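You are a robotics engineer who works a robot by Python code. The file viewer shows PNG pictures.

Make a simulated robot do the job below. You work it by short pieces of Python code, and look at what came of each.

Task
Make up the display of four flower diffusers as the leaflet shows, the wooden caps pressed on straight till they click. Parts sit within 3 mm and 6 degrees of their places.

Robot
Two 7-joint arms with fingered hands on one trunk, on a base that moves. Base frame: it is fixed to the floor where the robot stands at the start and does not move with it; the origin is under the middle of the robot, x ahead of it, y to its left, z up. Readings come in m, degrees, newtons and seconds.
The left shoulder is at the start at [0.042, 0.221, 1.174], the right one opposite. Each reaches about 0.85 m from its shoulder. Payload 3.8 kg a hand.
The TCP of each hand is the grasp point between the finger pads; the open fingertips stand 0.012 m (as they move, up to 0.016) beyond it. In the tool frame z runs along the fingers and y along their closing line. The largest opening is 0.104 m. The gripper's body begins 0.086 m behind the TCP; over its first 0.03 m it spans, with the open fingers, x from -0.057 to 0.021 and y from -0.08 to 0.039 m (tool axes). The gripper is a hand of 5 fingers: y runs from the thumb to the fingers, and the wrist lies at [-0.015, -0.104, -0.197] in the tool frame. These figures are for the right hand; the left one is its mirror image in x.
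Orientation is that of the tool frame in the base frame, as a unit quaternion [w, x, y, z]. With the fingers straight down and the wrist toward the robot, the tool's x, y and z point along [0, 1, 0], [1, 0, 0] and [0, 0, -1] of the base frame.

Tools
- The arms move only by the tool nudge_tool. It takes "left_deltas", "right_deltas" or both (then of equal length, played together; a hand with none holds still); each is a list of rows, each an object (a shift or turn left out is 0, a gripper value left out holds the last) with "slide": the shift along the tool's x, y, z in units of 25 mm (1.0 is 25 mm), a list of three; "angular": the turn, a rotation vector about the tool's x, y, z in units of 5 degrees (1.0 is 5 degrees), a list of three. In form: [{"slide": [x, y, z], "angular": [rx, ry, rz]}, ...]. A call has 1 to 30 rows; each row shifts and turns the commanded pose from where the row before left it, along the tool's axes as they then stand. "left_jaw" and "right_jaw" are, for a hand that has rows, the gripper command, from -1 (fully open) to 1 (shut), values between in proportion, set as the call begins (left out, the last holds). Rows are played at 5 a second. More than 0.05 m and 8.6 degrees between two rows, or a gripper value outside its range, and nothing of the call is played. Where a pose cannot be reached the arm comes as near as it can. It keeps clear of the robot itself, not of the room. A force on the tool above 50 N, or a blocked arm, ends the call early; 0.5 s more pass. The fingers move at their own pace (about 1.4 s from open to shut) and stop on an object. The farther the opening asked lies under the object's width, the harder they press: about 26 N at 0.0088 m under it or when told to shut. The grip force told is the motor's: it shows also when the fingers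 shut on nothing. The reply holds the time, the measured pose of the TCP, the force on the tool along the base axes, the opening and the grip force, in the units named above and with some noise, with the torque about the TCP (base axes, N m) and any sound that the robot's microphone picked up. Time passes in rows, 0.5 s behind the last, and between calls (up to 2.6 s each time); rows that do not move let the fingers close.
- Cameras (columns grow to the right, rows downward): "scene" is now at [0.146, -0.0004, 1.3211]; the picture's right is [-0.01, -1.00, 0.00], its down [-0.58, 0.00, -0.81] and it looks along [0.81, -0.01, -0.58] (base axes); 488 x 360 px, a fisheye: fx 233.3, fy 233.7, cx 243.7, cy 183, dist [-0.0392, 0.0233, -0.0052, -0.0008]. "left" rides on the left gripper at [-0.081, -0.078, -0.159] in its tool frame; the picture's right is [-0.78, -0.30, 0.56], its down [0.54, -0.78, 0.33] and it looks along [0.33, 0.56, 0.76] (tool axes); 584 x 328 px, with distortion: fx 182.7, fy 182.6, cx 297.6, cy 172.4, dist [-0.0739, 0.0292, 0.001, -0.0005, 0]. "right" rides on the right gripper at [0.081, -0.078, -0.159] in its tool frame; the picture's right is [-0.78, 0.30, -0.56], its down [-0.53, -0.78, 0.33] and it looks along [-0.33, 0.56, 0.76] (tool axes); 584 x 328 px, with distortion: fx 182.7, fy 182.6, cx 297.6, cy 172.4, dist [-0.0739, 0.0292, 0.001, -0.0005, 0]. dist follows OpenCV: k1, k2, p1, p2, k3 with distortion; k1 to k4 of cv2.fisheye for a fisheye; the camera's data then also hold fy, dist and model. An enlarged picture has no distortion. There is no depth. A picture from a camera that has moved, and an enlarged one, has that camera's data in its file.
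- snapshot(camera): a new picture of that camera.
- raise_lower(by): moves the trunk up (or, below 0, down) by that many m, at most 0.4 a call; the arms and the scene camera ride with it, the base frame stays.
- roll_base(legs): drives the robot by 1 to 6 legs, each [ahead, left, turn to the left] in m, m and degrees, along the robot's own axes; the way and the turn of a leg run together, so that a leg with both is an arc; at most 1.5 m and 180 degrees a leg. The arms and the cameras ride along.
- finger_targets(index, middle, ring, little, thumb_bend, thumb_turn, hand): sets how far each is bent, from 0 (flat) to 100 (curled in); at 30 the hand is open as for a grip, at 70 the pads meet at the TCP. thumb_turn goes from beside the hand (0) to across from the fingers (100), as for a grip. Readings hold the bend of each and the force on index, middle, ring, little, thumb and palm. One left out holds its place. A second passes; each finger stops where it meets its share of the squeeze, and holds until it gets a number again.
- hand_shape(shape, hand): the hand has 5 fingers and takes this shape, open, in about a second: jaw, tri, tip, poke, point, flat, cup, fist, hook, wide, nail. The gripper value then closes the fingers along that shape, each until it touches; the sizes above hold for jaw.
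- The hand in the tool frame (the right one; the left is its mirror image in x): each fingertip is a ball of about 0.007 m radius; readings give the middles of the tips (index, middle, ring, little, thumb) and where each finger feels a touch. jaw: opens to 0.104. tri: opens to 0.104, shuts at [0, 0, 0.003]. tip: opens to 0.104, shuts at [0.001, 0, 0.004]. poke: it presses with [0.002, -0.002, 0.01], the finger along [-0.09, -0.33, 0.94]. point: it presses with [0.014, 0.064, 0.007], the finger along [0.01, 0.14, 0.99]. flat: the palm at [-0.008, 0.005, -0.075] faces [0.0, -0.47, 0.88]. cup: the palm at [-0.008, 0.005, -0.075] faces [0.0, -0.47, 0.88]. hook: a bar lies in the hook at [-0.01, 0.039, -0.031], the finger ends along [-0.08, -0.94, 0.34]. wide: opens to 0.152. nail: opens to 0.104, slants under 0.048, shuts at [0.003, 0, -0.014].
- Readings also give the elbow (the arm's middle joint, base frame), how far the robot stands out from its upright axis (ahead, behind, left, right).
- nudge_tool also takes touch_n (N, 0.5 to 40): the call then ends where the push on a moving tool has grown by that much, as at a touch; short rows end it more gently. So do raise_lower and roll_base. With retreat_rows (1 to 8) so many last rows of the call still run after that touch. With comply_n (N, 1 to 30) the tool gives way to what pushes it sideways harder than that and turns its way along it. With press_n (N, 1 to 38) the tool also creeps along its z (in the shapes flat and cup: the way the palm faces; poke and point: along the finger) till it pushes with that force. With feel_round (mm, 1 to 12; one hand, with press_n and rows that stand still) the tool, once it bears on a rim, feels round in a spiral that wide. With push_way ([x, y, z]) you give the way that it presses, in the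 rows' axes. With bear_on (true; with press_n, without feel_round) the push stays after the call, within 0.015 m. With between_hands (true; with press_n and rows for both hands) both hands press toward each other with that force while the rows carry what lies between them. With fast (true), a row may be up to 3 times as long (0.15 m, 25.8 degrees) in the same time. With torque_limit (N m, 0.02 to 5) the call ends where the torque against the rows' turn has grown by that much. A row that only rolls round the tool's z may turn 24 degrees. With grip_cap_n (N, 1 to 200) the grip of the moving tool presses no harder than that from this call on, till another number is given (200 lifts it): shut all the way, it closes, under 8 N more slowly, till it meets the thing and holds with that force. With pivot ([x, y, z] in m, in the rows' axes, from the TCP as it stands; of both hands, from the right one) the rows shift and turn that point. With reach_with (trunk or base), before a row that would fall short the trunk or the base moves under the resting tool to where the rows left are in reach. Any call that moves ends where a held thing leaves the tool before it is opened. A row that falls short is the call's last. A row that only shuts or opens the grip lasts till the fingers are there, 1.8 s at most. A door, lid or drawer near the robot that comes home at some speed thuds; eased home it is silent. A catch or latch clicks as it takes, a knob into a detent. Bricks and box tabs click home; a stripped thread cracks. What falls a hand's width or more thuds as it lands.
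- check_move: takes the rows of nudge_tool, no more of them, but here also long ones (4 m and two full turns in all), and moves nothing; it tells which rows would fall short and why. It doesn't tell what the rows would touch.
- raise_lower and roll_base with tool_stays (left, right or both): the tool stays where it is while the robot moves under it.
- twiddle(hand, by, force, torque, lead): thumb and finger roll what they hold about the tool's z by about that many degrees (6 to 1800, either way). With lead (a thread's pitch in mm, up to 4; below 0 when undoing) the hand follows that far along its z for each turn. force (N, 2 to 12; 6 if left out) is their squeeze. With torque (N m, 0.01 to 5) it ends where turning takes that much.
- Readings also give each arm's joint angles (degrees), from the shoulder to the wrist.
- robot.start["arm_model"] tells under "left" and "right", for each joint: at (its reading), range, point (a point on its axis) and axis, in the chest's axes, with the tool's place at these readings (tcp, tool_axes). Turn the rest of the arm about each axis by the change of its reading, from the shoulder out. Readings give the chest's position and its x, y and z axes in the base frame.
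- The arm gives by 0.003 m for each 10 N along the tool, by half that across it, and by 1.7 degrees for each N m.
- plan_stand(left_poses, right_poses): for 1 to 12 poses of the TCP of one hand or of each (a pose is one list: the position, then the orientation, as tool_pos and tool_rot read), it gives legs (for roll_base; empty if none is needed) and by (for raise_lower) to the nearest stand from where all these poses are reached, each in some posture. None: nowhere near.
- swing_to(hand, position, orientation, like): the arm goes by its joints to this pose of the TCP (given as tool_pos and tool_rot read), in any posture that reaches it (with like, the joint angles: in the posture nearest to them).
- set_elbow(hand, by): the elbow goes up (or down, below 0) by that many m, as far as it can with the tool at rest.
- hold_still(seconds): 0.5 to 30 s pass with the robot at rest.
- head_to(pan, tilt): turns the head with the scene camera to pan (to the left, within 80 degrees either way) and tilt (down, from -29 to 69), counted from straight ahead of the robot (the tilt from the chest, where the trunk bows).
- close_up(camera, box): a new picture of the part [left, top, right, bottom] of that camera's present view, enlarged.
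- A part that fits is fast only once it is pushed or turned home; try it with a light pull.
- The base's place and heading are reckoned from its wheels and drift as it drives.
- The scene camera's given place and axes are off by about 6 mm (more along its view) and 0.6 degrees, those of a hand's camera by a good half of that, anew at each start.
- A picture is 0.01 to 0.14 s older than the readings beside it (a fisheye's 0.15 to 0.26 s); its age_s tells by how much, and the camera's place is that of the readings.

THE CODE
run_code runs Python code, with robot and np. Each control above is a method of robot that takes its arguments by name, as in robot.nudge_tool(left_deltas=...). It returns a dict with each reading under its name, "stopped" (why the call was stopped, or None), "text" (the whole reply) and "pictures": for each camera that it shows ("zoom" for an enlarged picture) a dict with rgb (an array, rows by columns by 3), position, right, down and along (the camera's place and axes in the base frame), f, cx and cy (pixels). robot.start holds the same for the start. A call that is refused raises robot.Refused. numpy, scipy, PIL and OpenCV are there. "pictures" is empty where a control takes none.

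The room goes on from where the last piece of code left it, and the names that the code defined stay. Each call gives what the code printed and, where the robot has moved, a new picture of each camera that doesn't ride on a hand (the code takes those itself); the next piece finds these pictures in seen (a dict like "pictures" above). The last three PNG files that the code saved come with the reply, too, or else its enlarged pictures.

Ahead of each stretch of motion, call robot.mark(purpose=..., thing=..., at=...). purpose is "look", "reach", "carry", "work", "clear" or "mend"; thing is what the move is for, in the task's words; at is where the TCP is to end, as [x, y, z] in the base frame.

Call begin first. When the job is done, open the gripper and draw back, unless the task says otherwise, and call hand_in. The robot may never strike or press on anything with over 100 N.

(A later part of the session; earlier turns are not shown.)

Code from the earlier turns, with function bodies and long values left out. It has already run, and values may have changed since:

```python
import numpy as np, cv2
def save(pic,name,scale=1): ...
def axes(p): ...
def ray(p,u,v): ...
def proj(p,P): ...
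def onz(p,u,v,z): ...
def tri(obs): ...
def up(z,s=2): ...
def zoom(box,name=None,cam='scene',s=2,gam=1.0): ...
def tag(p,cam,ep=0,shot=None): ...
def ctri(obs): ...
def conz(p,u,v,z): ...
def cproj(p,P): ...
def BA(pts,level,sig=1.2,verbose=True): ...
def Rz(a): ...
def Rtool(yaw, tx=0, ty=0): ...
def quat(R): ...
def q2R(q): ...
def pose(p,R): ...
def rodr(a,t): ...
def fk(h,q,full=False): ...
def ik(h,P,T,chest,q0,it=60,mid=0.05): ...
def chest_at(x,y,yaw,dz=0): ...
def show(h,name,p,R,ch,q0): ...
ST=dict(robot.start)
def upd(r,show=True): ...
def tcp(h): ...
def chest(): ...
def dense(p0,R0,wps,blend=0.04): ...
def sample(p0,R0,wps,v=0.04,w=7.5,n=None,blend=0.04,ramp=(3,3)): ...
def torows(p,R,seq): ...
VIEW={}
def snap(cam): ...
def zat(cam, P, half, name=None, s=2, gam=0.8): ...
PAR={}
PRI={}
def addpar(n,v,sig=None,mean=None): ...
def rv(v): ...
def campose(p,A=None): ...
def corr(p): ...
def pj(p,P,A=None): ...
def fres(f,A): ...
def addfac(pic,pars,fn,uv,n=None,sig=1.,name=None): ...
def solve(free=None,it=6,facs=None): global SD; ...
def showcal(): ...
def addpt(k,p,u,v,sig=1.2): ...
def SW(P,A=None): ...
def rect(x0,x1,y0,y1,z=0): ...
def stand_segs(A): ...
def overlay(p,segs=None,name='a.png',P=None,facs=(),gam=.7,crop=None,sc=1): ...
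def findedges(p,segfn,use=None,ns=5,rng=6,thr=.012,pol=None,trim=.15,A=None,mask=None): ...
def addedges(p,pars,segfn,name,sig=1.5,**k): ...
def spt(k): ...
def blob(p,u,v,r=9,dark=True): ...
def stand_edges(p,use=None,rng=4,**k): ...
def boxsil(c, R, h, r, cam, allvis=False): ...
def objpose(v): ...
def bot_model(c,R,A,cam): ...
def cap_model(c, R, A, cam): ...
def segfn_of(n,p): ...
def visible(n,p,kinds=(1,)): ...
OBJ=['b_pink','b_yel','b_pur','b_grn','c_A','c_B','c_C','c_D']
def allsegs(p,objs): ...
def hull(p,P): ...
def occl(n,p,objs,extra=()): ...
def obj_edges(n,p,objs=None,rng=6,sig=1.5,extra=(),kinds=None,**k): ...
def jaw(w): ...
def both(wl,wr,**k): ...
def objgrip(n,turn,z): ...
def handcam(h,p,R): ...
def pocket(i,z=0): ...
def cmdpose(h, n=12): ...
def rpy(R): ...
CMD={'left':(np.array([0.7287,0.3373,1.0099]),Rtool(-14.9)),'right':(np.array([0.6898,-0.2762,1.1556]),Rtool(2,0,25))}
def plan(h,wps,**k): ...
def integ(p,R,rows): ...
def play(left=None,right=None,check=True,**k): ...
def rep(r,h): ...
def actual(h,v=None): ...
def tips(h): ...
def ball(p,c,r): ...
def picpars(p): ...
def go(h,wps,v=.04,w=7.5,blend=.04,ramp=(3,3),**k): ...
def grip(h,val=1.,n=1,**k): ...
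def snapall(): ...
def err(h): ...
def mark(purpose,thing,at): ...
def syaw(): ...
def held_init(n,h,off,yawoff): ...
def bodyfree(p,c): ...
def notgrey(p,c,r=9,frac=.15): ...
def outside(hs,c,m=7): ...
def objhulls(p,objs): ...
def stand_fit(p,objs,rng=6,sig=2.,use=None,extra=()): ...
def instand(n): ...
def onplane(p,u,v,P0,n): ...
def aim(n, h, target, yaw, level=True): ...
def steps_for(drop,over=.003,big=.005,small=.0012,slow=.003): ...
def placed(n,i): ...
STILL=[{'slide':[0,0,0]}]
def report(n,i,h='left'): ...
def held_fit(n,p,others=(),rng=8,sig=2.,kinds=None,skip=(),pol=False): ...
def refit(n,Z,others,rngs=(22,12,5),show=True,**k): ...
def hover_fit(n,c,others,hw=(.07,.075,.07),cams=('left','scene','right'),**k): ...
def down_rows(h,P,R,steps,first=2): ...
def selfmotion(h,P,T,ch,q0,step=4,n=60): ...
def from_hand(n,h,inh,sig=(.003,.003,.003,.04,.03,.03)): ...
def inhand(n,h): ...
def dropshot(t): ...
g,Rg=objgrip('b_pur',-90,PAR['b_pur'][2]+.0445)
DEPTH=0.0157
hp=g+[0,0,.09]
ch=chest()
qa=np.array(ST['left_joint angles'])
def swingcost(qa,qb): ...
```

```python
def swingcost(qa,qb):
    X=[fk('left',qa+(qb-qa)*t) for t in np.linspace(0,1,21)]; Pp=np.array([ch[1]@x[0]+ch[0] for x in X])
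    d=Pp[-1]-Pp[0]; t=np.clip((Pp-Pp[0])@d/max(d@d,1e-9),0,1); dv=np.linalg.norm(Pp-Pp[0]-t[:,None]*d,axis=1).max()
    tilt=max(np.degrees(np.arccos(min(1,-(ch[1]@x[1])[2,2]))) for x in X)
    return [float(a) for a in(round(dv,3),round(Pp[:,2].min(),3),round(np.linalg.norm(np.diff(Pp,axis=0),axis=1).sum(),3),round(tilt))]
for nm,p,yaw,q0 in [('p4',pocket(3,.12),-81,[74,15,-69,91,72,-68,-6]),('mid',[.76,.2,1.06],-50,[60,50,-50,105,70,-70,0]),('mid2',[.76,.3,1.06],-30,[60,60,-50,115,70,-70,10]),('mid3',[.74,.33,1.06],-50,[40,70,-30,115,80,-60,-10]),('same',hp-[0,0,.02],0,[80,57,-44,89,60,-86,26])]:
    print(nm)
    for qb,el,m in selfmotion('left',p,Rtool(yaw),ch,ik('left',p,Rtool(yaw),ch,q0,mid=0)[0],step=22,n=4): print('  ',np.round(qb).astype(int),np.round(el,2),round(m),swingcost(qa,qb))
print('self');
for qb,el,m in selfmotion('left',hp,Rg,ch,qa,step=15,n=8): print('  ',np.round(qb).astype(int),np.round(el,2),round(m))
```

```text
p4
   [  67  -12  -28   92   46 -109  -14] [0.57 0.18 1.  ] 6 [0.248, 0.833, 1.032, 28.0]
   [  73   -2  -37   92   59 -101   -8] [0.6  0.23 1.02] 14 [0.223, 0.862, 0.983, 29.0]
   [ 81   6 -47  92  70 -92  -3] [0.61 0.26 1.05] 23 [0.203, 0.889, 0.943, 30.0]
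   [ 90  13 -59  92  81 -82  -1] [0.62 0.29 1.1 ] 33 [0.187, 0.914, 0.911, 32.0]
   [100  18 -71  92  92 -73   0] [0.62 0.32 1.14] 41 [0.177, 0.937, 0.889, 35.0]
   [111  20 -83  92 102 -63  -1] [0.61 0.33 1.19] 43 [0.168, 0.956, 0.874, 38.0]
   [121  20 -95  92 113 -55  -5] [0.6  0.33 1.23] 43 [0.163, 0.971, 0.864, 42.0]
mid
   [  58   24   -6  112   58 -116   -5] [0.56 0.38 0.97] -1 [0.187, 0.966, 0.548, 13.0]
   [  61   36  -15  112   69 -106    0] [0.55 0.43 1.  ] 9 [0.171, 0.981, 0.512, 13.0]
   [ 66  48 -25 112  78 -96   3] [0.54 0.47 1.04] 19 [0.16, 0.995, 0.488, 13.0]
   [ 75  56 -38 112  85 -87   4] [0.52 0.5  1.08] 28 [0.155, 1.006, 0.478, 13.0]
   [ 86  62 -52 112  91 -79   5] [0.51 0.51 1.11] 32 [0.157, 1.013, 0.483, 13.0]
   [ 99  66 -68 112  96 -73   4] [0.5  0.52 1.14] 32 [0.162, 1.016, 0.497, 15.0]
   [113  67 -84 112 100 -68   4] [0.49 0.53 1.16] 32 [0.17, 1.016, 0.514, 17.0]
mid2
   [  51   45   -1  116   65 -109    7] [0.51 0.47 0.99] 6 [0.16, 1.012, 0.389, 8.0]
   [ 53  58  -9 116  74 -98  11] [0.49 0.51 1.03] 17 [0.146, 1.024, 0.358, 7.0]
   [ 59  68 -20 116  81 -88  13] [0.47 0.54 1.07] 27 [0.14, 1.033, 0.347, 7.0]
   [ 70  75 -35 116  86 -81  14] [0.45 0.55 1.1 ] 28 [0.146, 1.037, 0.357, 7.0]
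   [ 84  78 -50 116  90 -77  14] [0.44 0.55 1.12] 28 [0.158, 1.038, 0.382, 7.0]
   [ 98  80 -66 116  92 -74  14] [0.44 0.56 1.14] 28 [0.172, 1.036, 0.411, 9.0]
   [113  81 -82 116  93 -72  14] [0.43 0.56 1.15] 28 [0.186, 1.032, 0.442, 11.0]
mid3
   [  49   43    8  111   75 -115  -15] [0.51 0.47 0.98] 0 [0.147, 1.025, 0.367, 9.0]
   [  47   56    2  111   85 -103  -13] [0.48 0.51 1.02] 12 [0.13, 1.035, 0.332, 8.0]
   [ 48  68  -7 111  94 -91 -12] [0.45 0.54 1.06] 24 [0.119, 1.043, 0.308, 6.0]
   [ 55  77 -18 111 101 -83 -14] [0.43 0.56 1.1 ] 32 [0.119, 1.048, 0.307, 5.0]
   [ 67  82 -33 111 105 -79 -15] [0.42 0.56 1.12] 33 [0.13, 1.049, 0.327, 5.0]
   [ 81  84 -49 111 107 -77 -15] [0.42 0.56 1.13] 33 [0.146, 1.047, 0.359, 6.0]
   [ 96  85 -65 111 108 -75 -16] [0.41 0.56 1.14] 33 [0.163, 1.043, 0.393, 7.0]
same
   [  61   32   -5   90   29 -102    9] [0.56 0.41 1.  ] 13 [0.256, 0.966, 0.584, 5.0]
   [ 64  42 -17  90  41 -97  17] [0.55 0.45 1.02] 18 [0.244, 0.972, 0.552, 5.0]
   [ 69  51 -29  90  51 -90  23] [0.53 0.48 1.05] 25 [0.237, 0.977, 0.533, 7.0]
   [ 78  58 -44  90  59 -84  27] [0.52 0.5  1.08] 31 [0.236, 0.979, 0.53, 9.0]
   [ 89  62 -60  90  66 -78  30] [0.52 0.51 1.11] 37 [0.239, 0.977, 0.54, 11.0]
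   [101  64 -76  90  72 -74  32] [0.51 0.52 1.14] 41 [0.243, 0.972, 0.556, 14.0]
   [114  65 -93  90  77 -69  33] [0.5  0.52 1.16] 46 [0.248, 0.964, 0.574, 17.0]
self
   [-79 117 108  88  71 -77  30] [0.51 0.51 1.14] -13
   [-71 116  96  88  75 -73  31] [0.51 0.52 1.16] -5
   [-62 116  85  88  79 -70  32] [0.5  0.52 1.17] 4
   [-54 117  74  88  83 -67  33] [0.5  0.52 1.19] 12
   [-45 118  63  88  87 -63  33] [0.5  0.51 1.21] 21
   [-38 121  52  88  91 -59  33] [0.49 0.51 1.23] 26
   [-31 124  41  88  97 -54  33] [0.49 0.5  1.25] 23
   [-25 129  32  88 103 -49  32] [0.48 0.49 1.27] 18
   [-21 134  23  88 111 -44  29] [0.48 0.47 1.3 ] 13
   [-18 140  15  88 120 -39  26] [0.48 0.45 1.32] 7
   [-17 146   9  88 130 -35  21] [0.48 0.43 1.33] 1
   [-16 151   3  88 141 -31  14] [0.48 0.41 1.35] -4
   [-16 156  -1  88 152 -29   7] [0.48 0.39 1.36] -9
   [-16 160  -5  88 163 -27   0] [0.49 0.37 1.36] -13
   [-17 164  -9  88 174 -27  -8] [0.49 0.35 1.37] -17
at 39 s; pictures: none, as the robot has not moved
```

```python
snapall()
g,Rg=objgrip('b_pur',-90,PAR['b_pur'][2]+.0455); g=g+[.0008,0,0]
mark('reach','purple bottle',g)
go('left',[(g,Rg)],v=.025,ramp=(2,3),jaw=jaw(.072))
grip('left',1.,grip_cap_n=16)
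assert 0.045<ST['left_width']<0.056
OBJ.remove('b_pur')
snapall(); print(actual('left')[0],g)
z=zat('left',g-[0,0,.01],.06); overlay(z,allsegs(z,['b_pur']),'a.png')
ch=chest(); top=g+[0,0,.12]; qa=ik('left',top,Rg,ch,ST['left_joint angles'],mid=0)[0]
for p,yaw in (([.76,.27,1.09],-40),([.75,.30,1.09],-45)):
  for qb,el,m in selfmotion('left',p,Rtool(yaw),ch,ik('left',p,Rtool(yaw),ch,[62,60,-22,114,82,-90,5],mid=0)[0],step=15,n=3): print('  ',np.round(qb).astype(int),np.round(el,2),round(m),swingcost(qa,qb))
```

```text
t 40.6 stopped: None | left [0.898  0.3613 0.9607] [-0.08  0.24 -0.49] F [-0.1, 0.4, 0.3] T [-0.01, 0.01, -0.02] w 0.0713 g 0.0 ff [0.0, 0.0, 0.0, 0.0, 0.0, 0.0] q [-32 128  27  93  95 -39  39] elbow [0.5  0.49 1.26] chest z 1.1339
   cmd [0.8983 0.3608 0.96  ] [ 0.    0.   -0.42]
t 41.9 stopped: None | left [0.8964 0.3606 0.9612] [ 0.08  0.41 -0.49] F [-0.6, -0.1, -0.6] T [0.03, -0.01, 0.03] w 0.0516 g 16.3 ff [3.1, 3.6, 0.0, 0.1, 7.4, 0.1] q [-32 128  27  93  95 -39  40] elbow [0.5  0.49 1.25] chest z 1.1339
   left_mean force : [0.24, 0.11, -0.15]
   left_touch : [[-0.0081, 0.0283, 0.0036], [0.0092, 0.0282, 0.0036], None, None, [0.0, -0.0279, 0.0026]]
   right_mean force : [0.24, 0.1, 0.09]
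   cmd [0.8983 0.3608 0.96  ] [ 0.    0.   -0.42]
[0.8965 0.3596 0.9572] [0.8983 0.3608 0.96  ]
   [  61   43   -8  112   71 -110    3] [0.54 0.46 1.02] 5 [0.177, 1.029, 0.447, 11.0]
   [  64   52  -14  112   77 -102    5] [0.52 0.49 1.04] 13 [0.169, 1.038, 0.428, 11.0]
   [ 68  59 -22 112  83 -96   6] [0.51 0.51 1.07] 19 [0.164, 1.046, 0.418, 10.0]
   [ 74  65 -32 112  88 -90   7] [0.49 0.53 1.09] 25 [0.164, 1.051, 0.417, 10.0]
   [ 82  69 -42 112  92 -85   7] [0.48 0.53 1.11] 30 [0.167, 1.054, 0.424, 11.0]
   [  58   48   -4  111   77 -109   -4] [0.52 0.48 1.02] 6 [0.165, 1.044, 0.403, 10.0]
   [  60   56  -10  111   84 -102   -3] [0.5  0.51 1.04] 13 [0.156, 1.052, 0.385, 9.0]
   [ 63  64 -18 111  90 -95  -2] [0.48 0.53 1.07] 20 [0.152, 1.058, 0.375, 9.0]
   [ 70  70 -27 111  94 -89  -2] [0.47 0.54 1.09] 26 [0.153, 1.063, 0.376, 8.0]
   [ 78  74 -37 111  98 -85  -3] [0.46 0.55 1.11] 30 [0.158, 1.065, 0.386, 8.0]
at 42 s; pictures: scene, a.png
```

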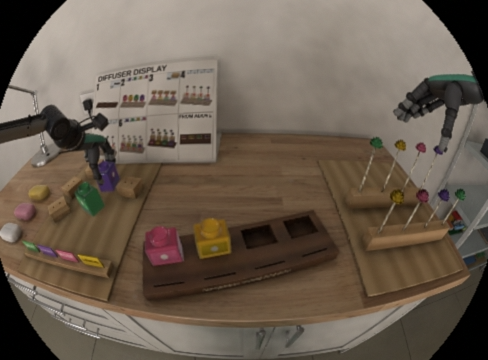

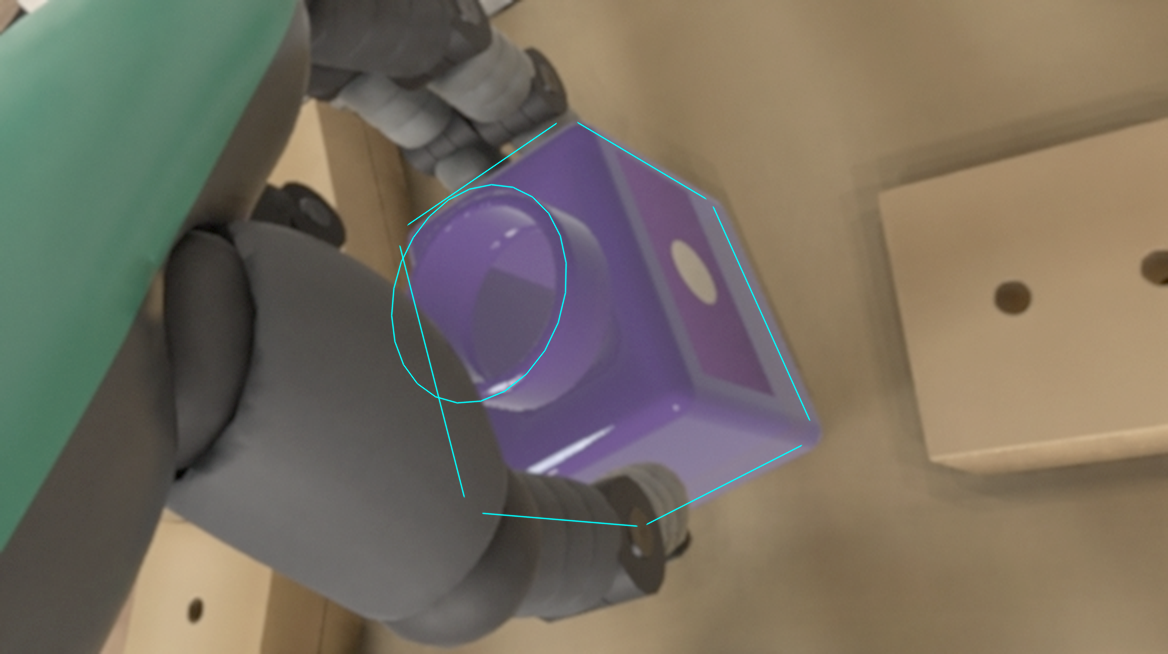

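```python
def holes(n):
    c,R=objpose(PAR[n]); s=PAR['cdim'][3]; return np.array([c+s*R[:,1],c-s*R[:,1]])
z1=zat('left',PAR['c_A'][:3],.05); z2=zat('left',[.9,.42,.95],.2); z3=zat('scene',[.87,.36,.95],.09)
overlay(z1,allsegs(z1,['c_A']),'a.png',P=holes('c_A')); overlay(z2,allsegs(z2,['c_A','c_B','c_C','c_D','b_grn']),'b.png',P=[PAR['pt_leaf_'+k] for k in 'abcdefg']);
T=tips('left'); overlay(z3,allsegs(z3,['c_A','b_pur','b_grn'])+sum([ball(z3,T[i],.007) for i in(0,1,4)],[]),'c.png');
print(VIEW['left']['age_s'],VIEW['left']['position'],ST['left_tool_pos'],snap('left')['position'])
```

```text
0.07 [0.8189 0.2791 1.1165] [0.8964, 0.3606, 0.9612] [0.8189 0.2791 1.1165]
at 42 s; pictures: a.png, b.png, c.png
```

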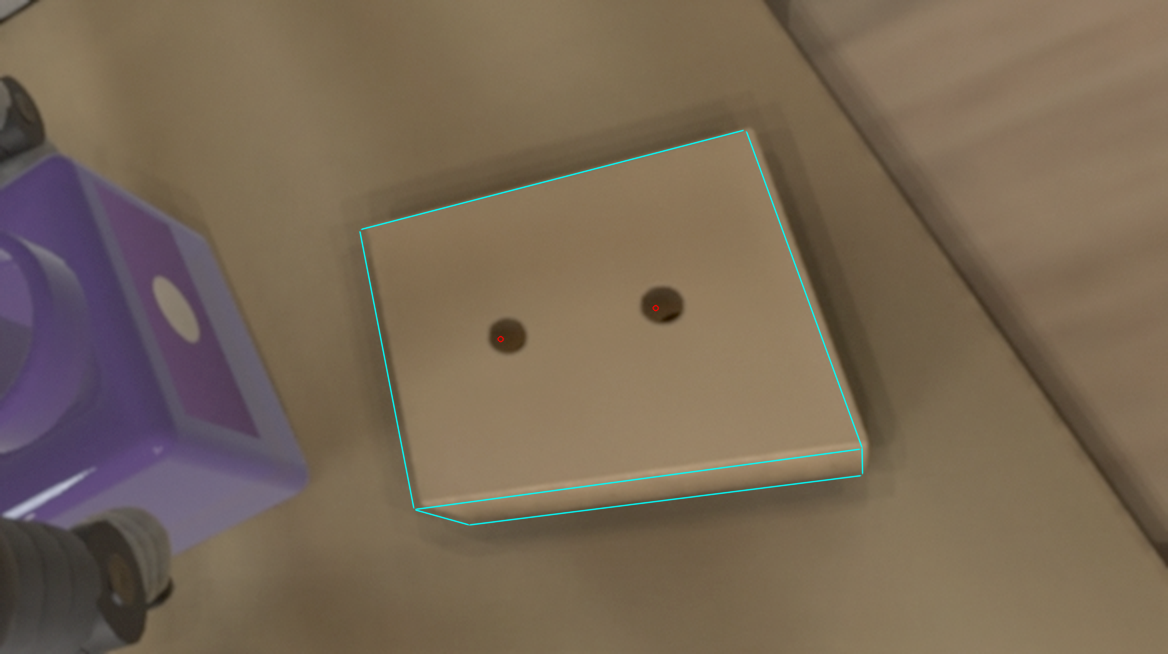

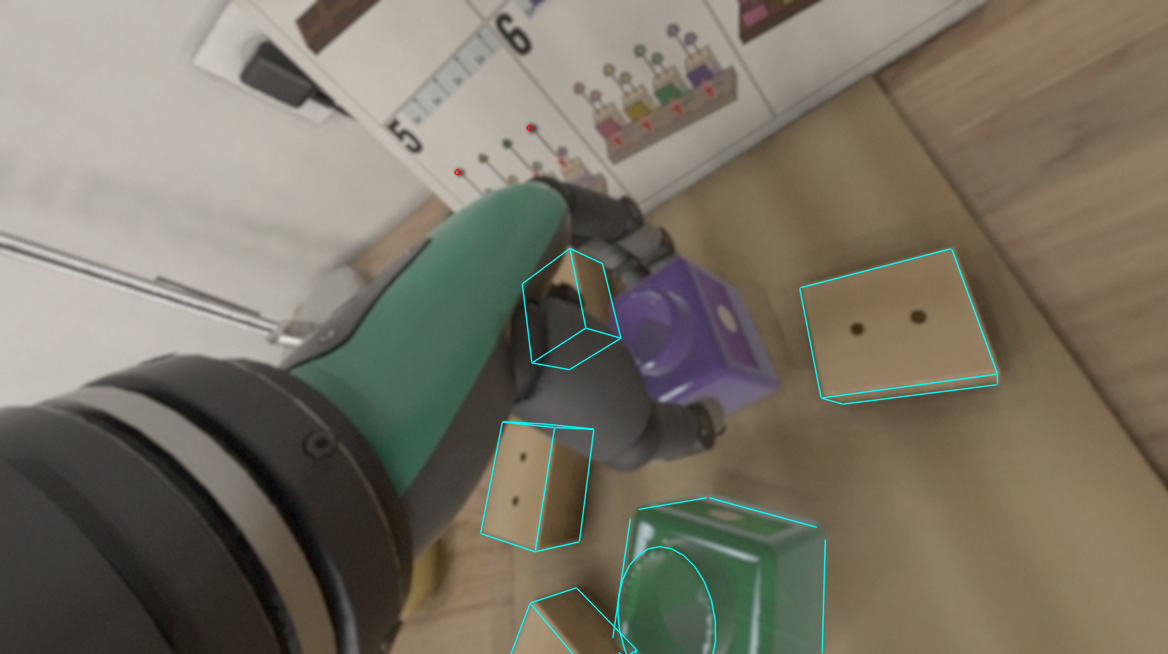

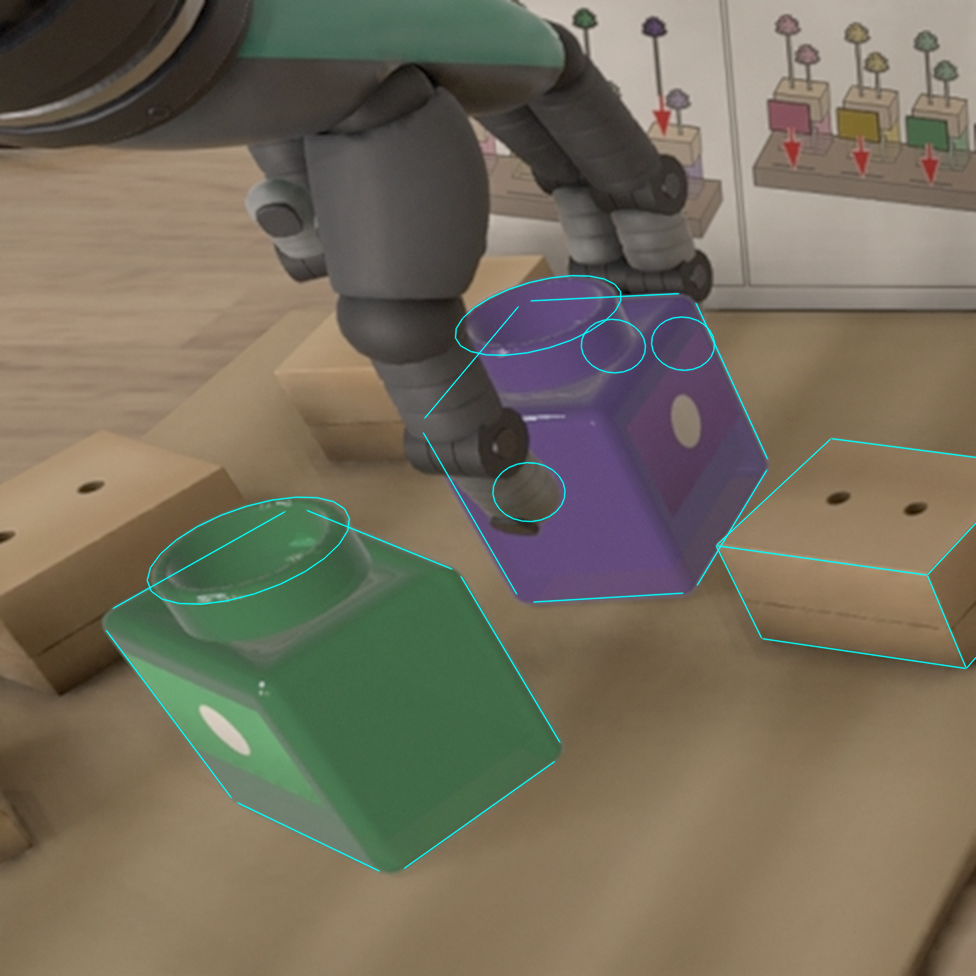

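```python
def picpars(p):
    sn=('shot',)+tuple(p['shot'][:1])+(str(p['shot'][1]),)
    if sn not in PAR: addpar(sn,np.zeros(6),[np.radians(.06)]*3+[.0008 if p['cam']!='scene' else .0004]*3)
    return ['cal_'+p['cam'],sn,'ep%d'%p['ep']]
for k in PAR:
    if k[0]=='shot' and k[2]!='3.0': PRI[k]=(np.zeros(6),np.array([np.radians(.06)]*3+[.0008 if k[1]!='scene' else .0004]*3))
mark('carry','purple bottle',pocket(3,.029))
go('left',[(g+[0,0,.12],Rg)],ramp=(3,2))
assert ST['left_width']>0.045
mid=np.array([.75,.29,1.09]); 
try:
    r=upd(robot.swing_to(hand='left',position=[float(a) for a in mid],orientation=[float(a) for a in quat(Rtool(-45))],like=[62,60,-16,111,87,-97,-1]))
    rep(r,'left'); CMD['left']=cmdpose('left'); print(CMD['left'][0],rpy(CMD['left'][1]))
except robot.Refused as e: print('refused',e)
Rp=Rtool(syaw()-90); tp=pocket(3)+[0,0,.008+.045]-Rp@np.array([-.001,.001,0])
rows=plan('left',[(tp+[0,0,.07],Rp,.04),(tp,Rp)])+STILL*2
print(len(rows),robot.check_move(left_deltas=rows)['text'][:400])
```

```text
t 43.3 stopped: None | left [0.8964 0.3609 1.082 ] [-0.08  0.4  -0.49] F [0.3, 0.5, -1.2] T [0.02, 0.06, -0.01] w 0.0488 g 15.9 ff [8.1, 7.7, 0.0, 0.0, 15.8, 0.0] q [-23 129  34  86 106 -54  29] elbow [0.48 0.48 1.28] chest z 1.1339
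   left_touch : [[-0.0085, 0.0285, 0.0041], [0.0071, 0.0275, 0.0045], None, None, [-0.0008, -0.0278, 0.0028]]
   cmd [0.8983 0.3608 1.08  ] [ 0.    0.   -0.42]
t 48.4 stopped: None | left [0.7479 0.2911 1.09  ] [  0.15   0.06 -44.82] F [0.5, -1.3, -1.8] T [0.01, 0.0, 0.02] w 0.0489 g 16.0 ff [8.1, 7.4, 0.0, 0.0, 15.6, 0.1] q [ 66  65 -21 112  90 -93  -1] elbow [0.48 0.53 1.07] chest z 1.134
   left_touch : [[-0.0094, 0.0281, 0.0032], [0.008, 0.0273, 0.0039], None, None, [0.0004, -0.0281, 0.003]]
[0.7497 0.29   1.0903] [  0.    -0.02 -45.  ]
16 every row is in reach
left fingertips at the last pose, as now bent (base frame): [[0.7, -0.123, 0.983], [0.716, -0.12, 0.983], [0.728, -0.081, 1.053], [0.739, -0.078, 1.058], [0.698, -0.056, 0.984]]
at 48 s; pictures: scene
```

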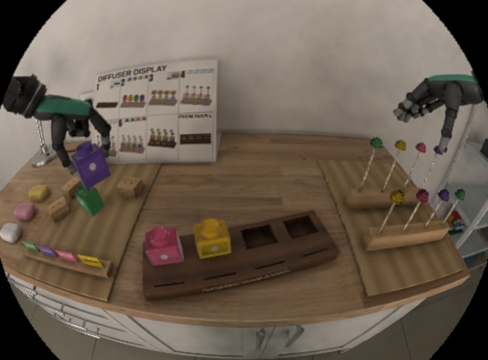

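```python
def from_cmd(n,h,off,yawoff,sig=(.004,.004,.003,.05,.03,.03)):
    p,R=CMD[h]; addpar(n,list(p+R@np.array(off))+[np.arctan2(R[1,1],R[0,1])+np.radians(yawoff),0,0],sig)
play(left=rows)
snapall(); print(actual('left')[0],rpy(actual('left')[1]),tp)
from_cmd('b_h4','left',[-.001,.001,.045],90)
Z=hover_fit('b_h4',pocket(3,.025),['b_1','b_2']); report('b_h4',3)
```

```text
t 51.7 stopped: None | left [ 0.7026 -0.0885  0.9887] [ -0.12  -0.11 -80.94] F [-0.2, -0.1, -1.2] T [0.0, 0.04, 0.01] w 0.0489 g 15.5 ff [8.1, 7.5, 0.1, 0.1, 15.7, 0.0] q [ 78  13 -56  96  72 -82  -3] elbow [0.61 0.3  1.03] chest z 1.1325
   left_mean force : [0.48, -0.17, -1.38]
   left_touch : [[-0.0092, 0.028, 0.0037], [0.0081, 0.0277, 0.0034], None, None, [-0.0001, -0.0281, 0.0036]]
   right_mean force : [-0.03, 0.05, -0.22]
   cmd [ 0.703  -0.089   0.9872] [  0.     0.   -81.27]
[ 0.7014 -0.0874  0.9871] [ -0.21  -0.14 -80.97] [ 0.703  -0.089   0.9872]
(0.2, 0.0) [[10, 29], [16, 29], [10, 24]] sd [0.2301 0.2623 0.2791] [0.5115 0.5653 0.4438]
('shot', 'left', '51.7') [-0.0102 -0.0029  0.007 ] [ 0.2141 -0.2205  0.3499]
('shot', 'scene', '51.7') [ 0.0294 -0.0208  0.0184] [ 0.1448  0.1881 -0.0486]
('shot', 'right', '51.7') [-0.021  -0.0034 -0.0293] [ 0.1658  0.0876 -0.6146]
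in stand mm [-0.9572  2.1664  9.3307] yaw 0.09 tilt [0.4033 1.052 ]
in hand [-0.0005  0.0006  0.0436]
at 52 s; pictures: scene, a.png, b.png, c.png
```

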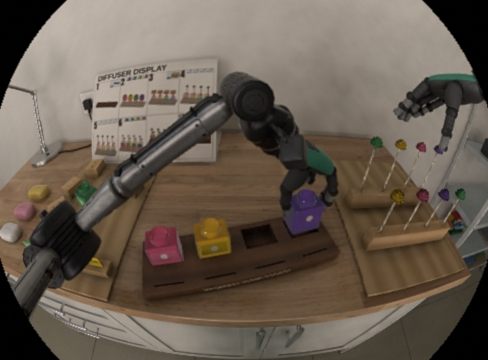

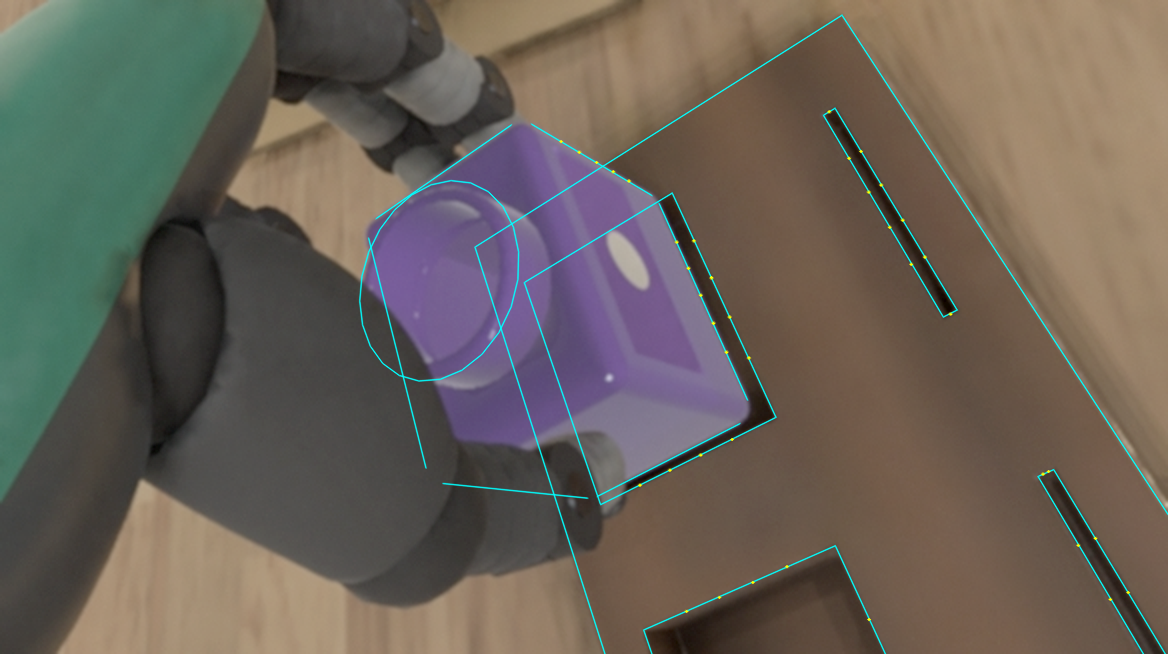

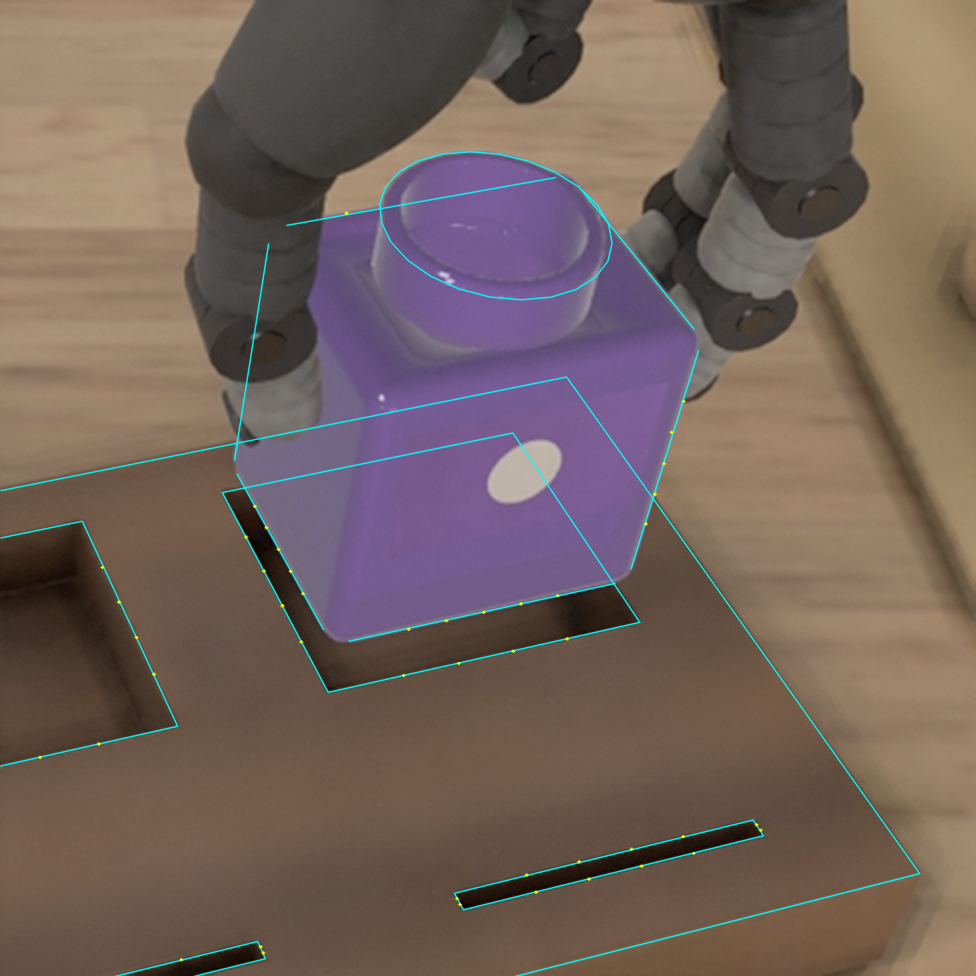

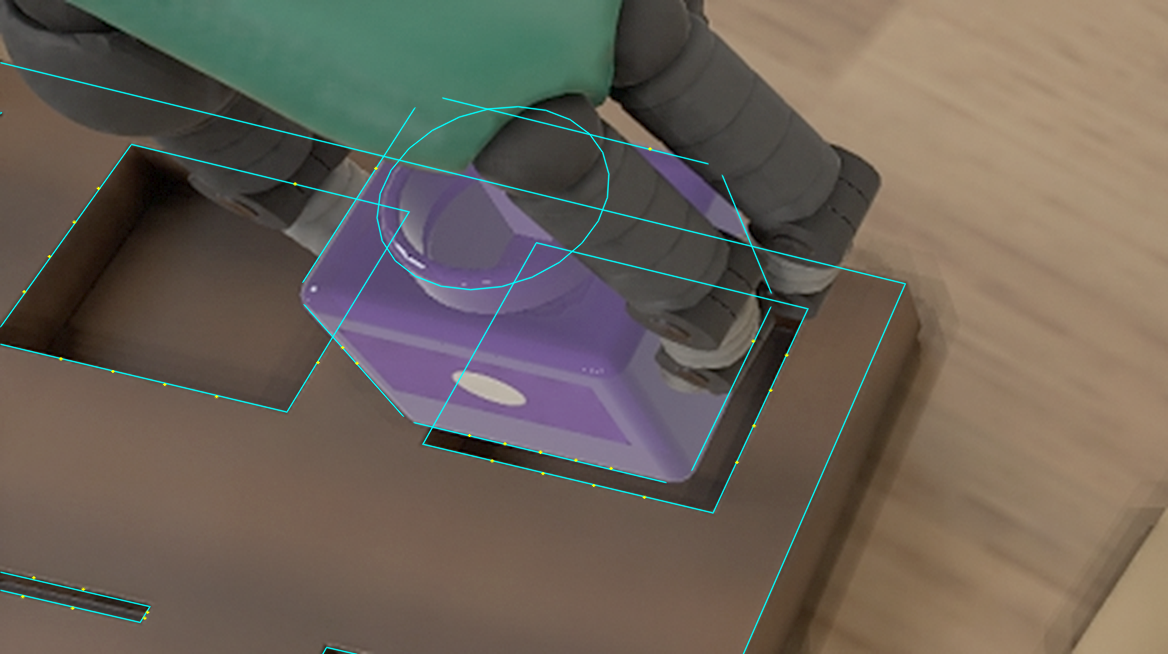

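```python
inh=inhand('b_h4','left')
r=upd(robot.set_elbow(hand='left',by=0.06)); rep(r,'left')
CMD['left']=cmdpose('left'); print(CMD['left'][0],rpy(CMD['left'][1]))
snapall(); print(actual('left')[0],rpy(actual('left')[1]))
from_hand('b_h4b','left',inh)
Z=hover_fit('b_h4b',pocket(3,.025),['b_1','b_2'],rngs=(12,5),show=False); print(solve(it=3)); report('b_h4b',3); report('b_h4',3,None); print(PAR['stand'])
```

```text
t 52.8 stopped: None | left [ 0.7031 -0.0887  0.9884] [  0.     0.   -81.05] F [-0.3, 0.0, -1.4] T [-0.01, -0.01, -0.02] w 0.0489 g 16.1 ff [8.1, 7.6, 0.1, 0.0, 15.7, 0.0] q [ 90  19 -70  96  83 -70  -1] elbow [0.62 0.32 1.09] chest z 1.1344
   left_touch : [[-0.0091, 0.0279, 0.0051], [0.0084, 0.0279, 0.0041], None, None, [-0.0003, -0.0279, 0.0037]]
[ 0.7032 -0.089   0.9867] [  0.     0.   -81.24]
[ 0.7018 -0.0876  0.9867] [ -0.12  -0.01 -81.02]
(0.3, 0.0) [[11, 29], [17, 29], [14, 24]] sd [0.2141 0.2452 0.2789] [0.5079 0.5465 0.3921]
('shot', 'left', '52.8') [-0.011  -0.0126  0.0003] [ 0.5856 -0.3289  0.2746]
('shot', 'scene', '52.8') [0.0367 0.028  0.0174] [-0.0595  0.1919 -0.2823]
('shot', 'right', '52.8') [-0.     -0.0099 -0.0479] [ 0.4374  0.2646 -0.7832]
(0.25, 0.001)
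in stand mm [0.1709 1.7638 8.0219] yaw 0.19 tilt [0.4308 0.4396]
in hand [0.0004 0.0012 0.0447]
in stand mm [-0.8578  2.1202  9.3116] yaw 0.09 tilt [0.3608 0.9921]
[0.6834 0.0342 0.9341 0.1515]
at 53 s; pictures: scene, 298_zoom.png, 299_zoom.png, 300_zoom.png
```

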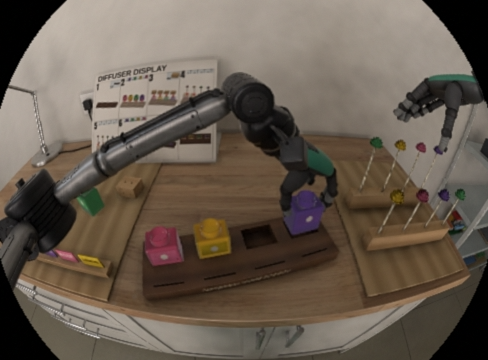

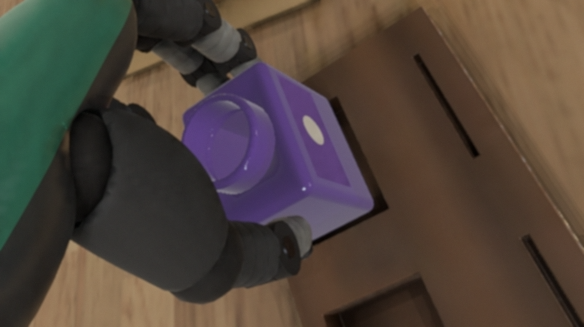

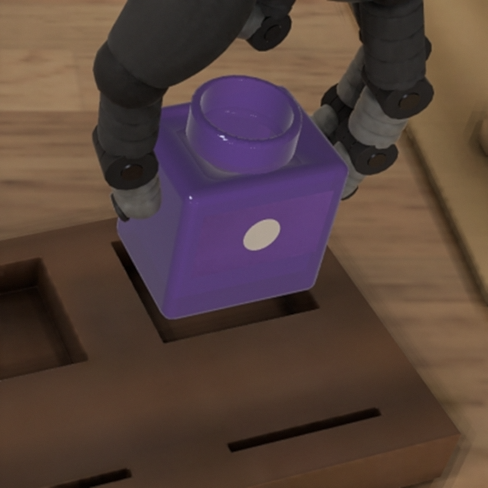

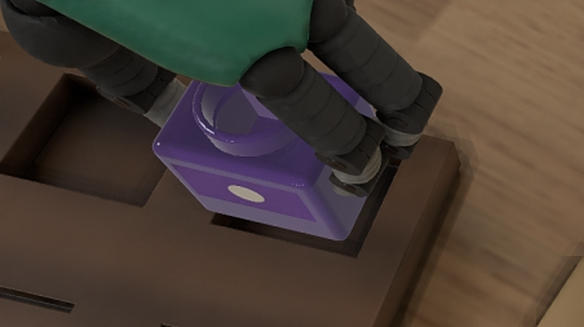

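```python
P,R=aim('b_h4b','left',pocket(3,-DEPTH),syaw()); drop=CMD['left'][0][2]-P[2]; print(P,rpy(R),drop)
mark('carry','purple bottle',P)
r=play(left=down_rows('left',P,R,[.002,.002]+steps_for(drop-.004,over=.004,big=.004),first=1),touch_n=3)
snapall(); print(actual('left')[0],P)
placed('b_4',3); z=zat('scene',pocket(3,.02),.07); overlay(z,allsegs(z,['b_4'])+list(stand_segs(PAR)),'a.png');
g,Rg=objgrip('b_grn',0,PAR['b_grn'][2]+.0455); g=g+[.0012,0,0]; print(g,rpy(Rg))
p0,R0_=CMD['left']
rows=STILL+plan('left',[(p0+[0,0,.085],R0_,.04),(g+[0,0,.09],Rg,.04),(g,Rg)])
Rp=Rtool(syaw()); tp=pocket(2)+[0,0,.008+.045]-Rp@np.array([-.0005,-.002,0])
rows2=torows(g,Rg,sample(g,Rg,[(g+[0,0,.10],Rg,.04),(tp+[0,0,.075],Rp,.025),(tp,Rp),]))
print(len(rows),len(rows2),robot.check_move(left_deltas=rows)['text'][:100])
```

```text
[ 0.7029 -0.0905  0.963 ] [  0.44  -0.43 -81.43] 0.023715130869277012
t 55.7 stopped: stopped in row 12 (left hand): the force on the tool changed by as much as was asked; the commanded pose now lies on the row's line, as far along as the tool got | left [ 0.7048 -0.0916  0.9636] [  0.44  -0.26 -81.51] F [-0.2, -0.5, -0.9] T [0.02, 0.0, 0.0] w 0.0485 g 15.5 ff [7.7, 8.2, 0.0, 0.1, 16.0, 0.0] q [ 88  19 -72  97  81 -68  -1] elbow [0.62 0.32 1.08] chest z 1.1343
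   left_touch : [[-0.0098, 0.0278, 0.0045], [0.0081, 0.0278, 0.0043], None, None, [-0.0004, -0.0281, 0.0027]]
   stopped in row 12 (left hand) : the force on the tool changed by as much as was asked; the commanded pose now lies on the row's line, as far along as the tool got
   cmd [ 0.7035 -0.0907  0.9635] [  0.43  -0.43 -81.43]
[ 0.7014 -0.092   0.9637] [ 0.7029 -0.0905  0.963 ]
[0.8116 0.3811 0.9599] [  0.     0.   -30.23]
19 16 every row is in reach
left fingertips at the last pose, as now bent (base frame): [[0.834, 0.357, 0.
at 56 s; pictures: scene, a.png
```

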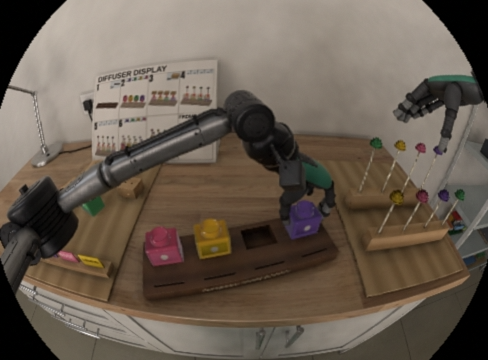

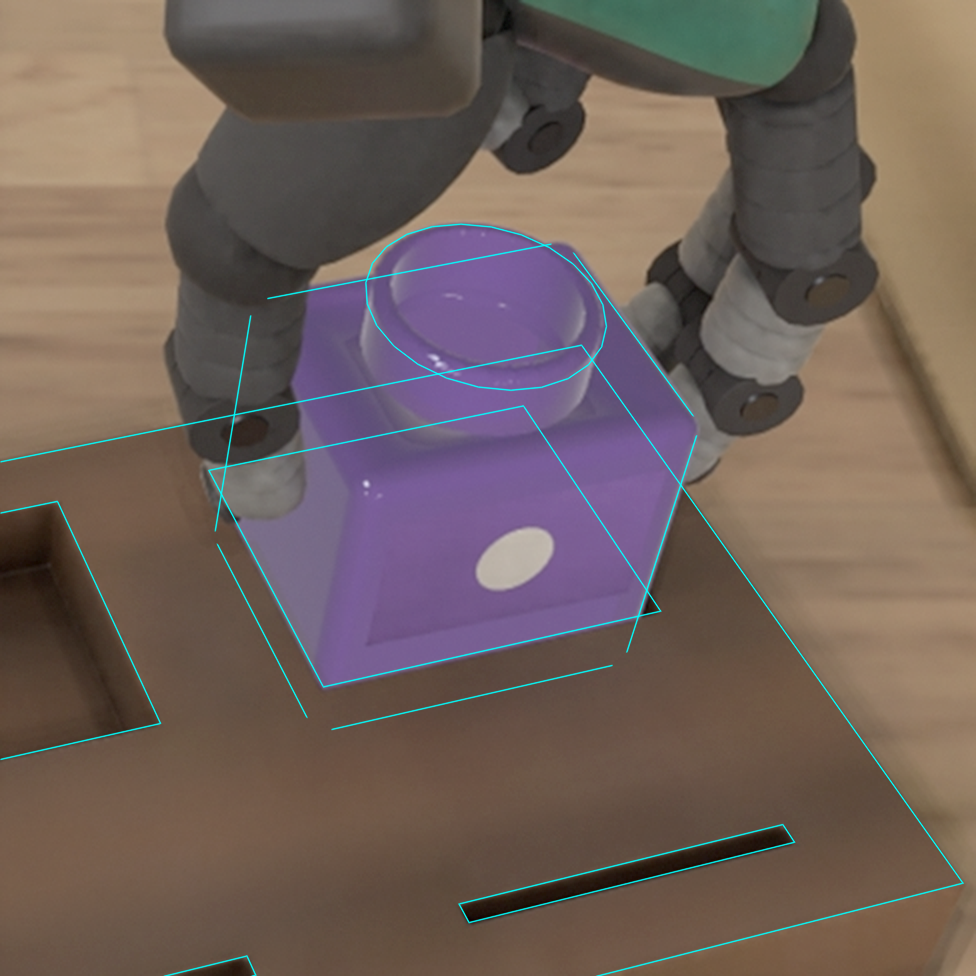

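```python
mark('clear','purple bottle',p0+[0,0,.07]); mark('reach','green bottle',g)
play(left=rows,left_jaw=jaw(.070))
rows2=plan('left',[(g+[0,0,.10],Rg,.04),(tp+[0,0,.08],Rp,.025),(tp,Rp)])+STILL*2
c=robot.check_move(left_deltas=rows2); print(c['text'][:300]); assert 'every row' in c['text']
snapall(); z=zat('left',g-[0,0,.01],.06); overlay(z,allsegs(z,['b_grn']),'d.png')
assert np.linalg.norm(tcp('left')[0]-g)<.005
grip('left',1.,grip_cap_n=16)
assert 0.033<ST['left_width']<0.046
OBJ.remove('b_grn')
mark('carry','green bottle',tp-[0,0,.024])
play(left=rows2)
snapall(); print(actual('left')[0],rpy(actual('left')[1]),tp)
from_cmd('b_h3','left',[-.0005,-.002,.045],0)
Z=hover_fit('b_h3',pocket(2,.025),['b_1','b_2','b_4']); report('b_h3',2)
```

```text
t 60.7 stopped: None | left [0.8116 0.3821 0.9604] [  0.17   0.3  -30.41] F [-0.6, 0.1, -0.4] T [-0.01, -0.04, 0.01] w 0.0693 g 0.0 ff [0.1, 0.0, 0.0, 0.0, 0.0, 0.0] q [ 75  83 -58 104  92 -61  -5] elbow [0.42 0.56 1.11] chest z 1.1312
   cmd [0.8116 0.3811 0.9599] [  0.     0.   -30.23]
every row is in reach
left fingertips at the last pose, as now bent (base frame): [[0.734, -0.009, 0.983], [0.732, 0.009, 0.983], [0.681, 0.017, 1.042], [0.677, 0.028, 1.049], [0.649, -0.013, 0.984]]
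t 62.6 stopped: None | left [0.8116 0.3819 0.9606] [  0.27   0.24 -30.41] F [-0.1, -0.4, -0.4] T [-0.02, 0.01, 0.03] w 0.0387 g 16.0 ff [7.6, 6.9, 0.0, 0.0, 14.2, 0.0] q [ 75  83 -58 104  92 -61  -5] elbow [0.42 0.56 1.11] chest z 1.1312
   left_mean force : [0.1, -0.1, 0.09]
   left_touch : [[-0.008, 0.021, 0.0043], [0.0089, 0.0211, 0.0031], None, None, [-0.0002, -0.0227, 0.0027]]
   right_mean force : [0.05, -0.08, 0.08]
   cmd [0.8116 0.3811 0.9599] [  0.     0.   -30.23]
t 66.7 stopped: None | left [ 0.6912 -0.0055  0.9883] [-0.07  0.09  8.51] F [0.0, 0.2, -0.6] T [0.0, -0.01, 0.03] w 0.0381 g 16.0 ff [7.4, 7.0, 0.1, 0.0, 14.5, 0.0] q [115  19 -94 114  69 -97 107] elbow [0.61 0.32 1.21] chest z 1.1366
   left_mean force : [-0.01, -0.15, -1.36]
   left_touch : [[-0.0086, 0.0205, 0.0045], [0.0081, 0.0208, 0.0041], None, None, [0.0003, -0.0234, 0.0035]]
   right_mean force : [-0.16, 0.45, -0.24]
   cmd [ 0.6916 -0.0066  0.9871] [0.   0.   8.68]
[ 0.6904 -0.0066  0.9869] [-0.06  0.24  8.36] [ 0.6916 -0.0066  0.9871]
(0.23, 0.0) [[7, 20], [11, 22], [16, 10]] sd [0.2049 0.3008 0.2877] [0.4869 0.5121 0.4173]
('shot', 'left', '66.7') [-0.0093  0.0075  0.0324] [-0.5237 -0.059  -0.2655]
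('shot', 'scene', '66.7') [-0.01   -0.033   0.0012] [ 0.1976 -0.0517  0.1126]
('shot', 'right', '66.7') [-0.     -0.     -0.0115] [ 0.0535 -0.2217 -0.1608]
in stand mm [-0.3797 -0.8397  8.1133] yaw -0.82 tilt [0.4743 0.3585]
in hand [-0.0015 -0.001   0.0447]
at 67 s; pictures: scene, a.png, b.png, c.png
```

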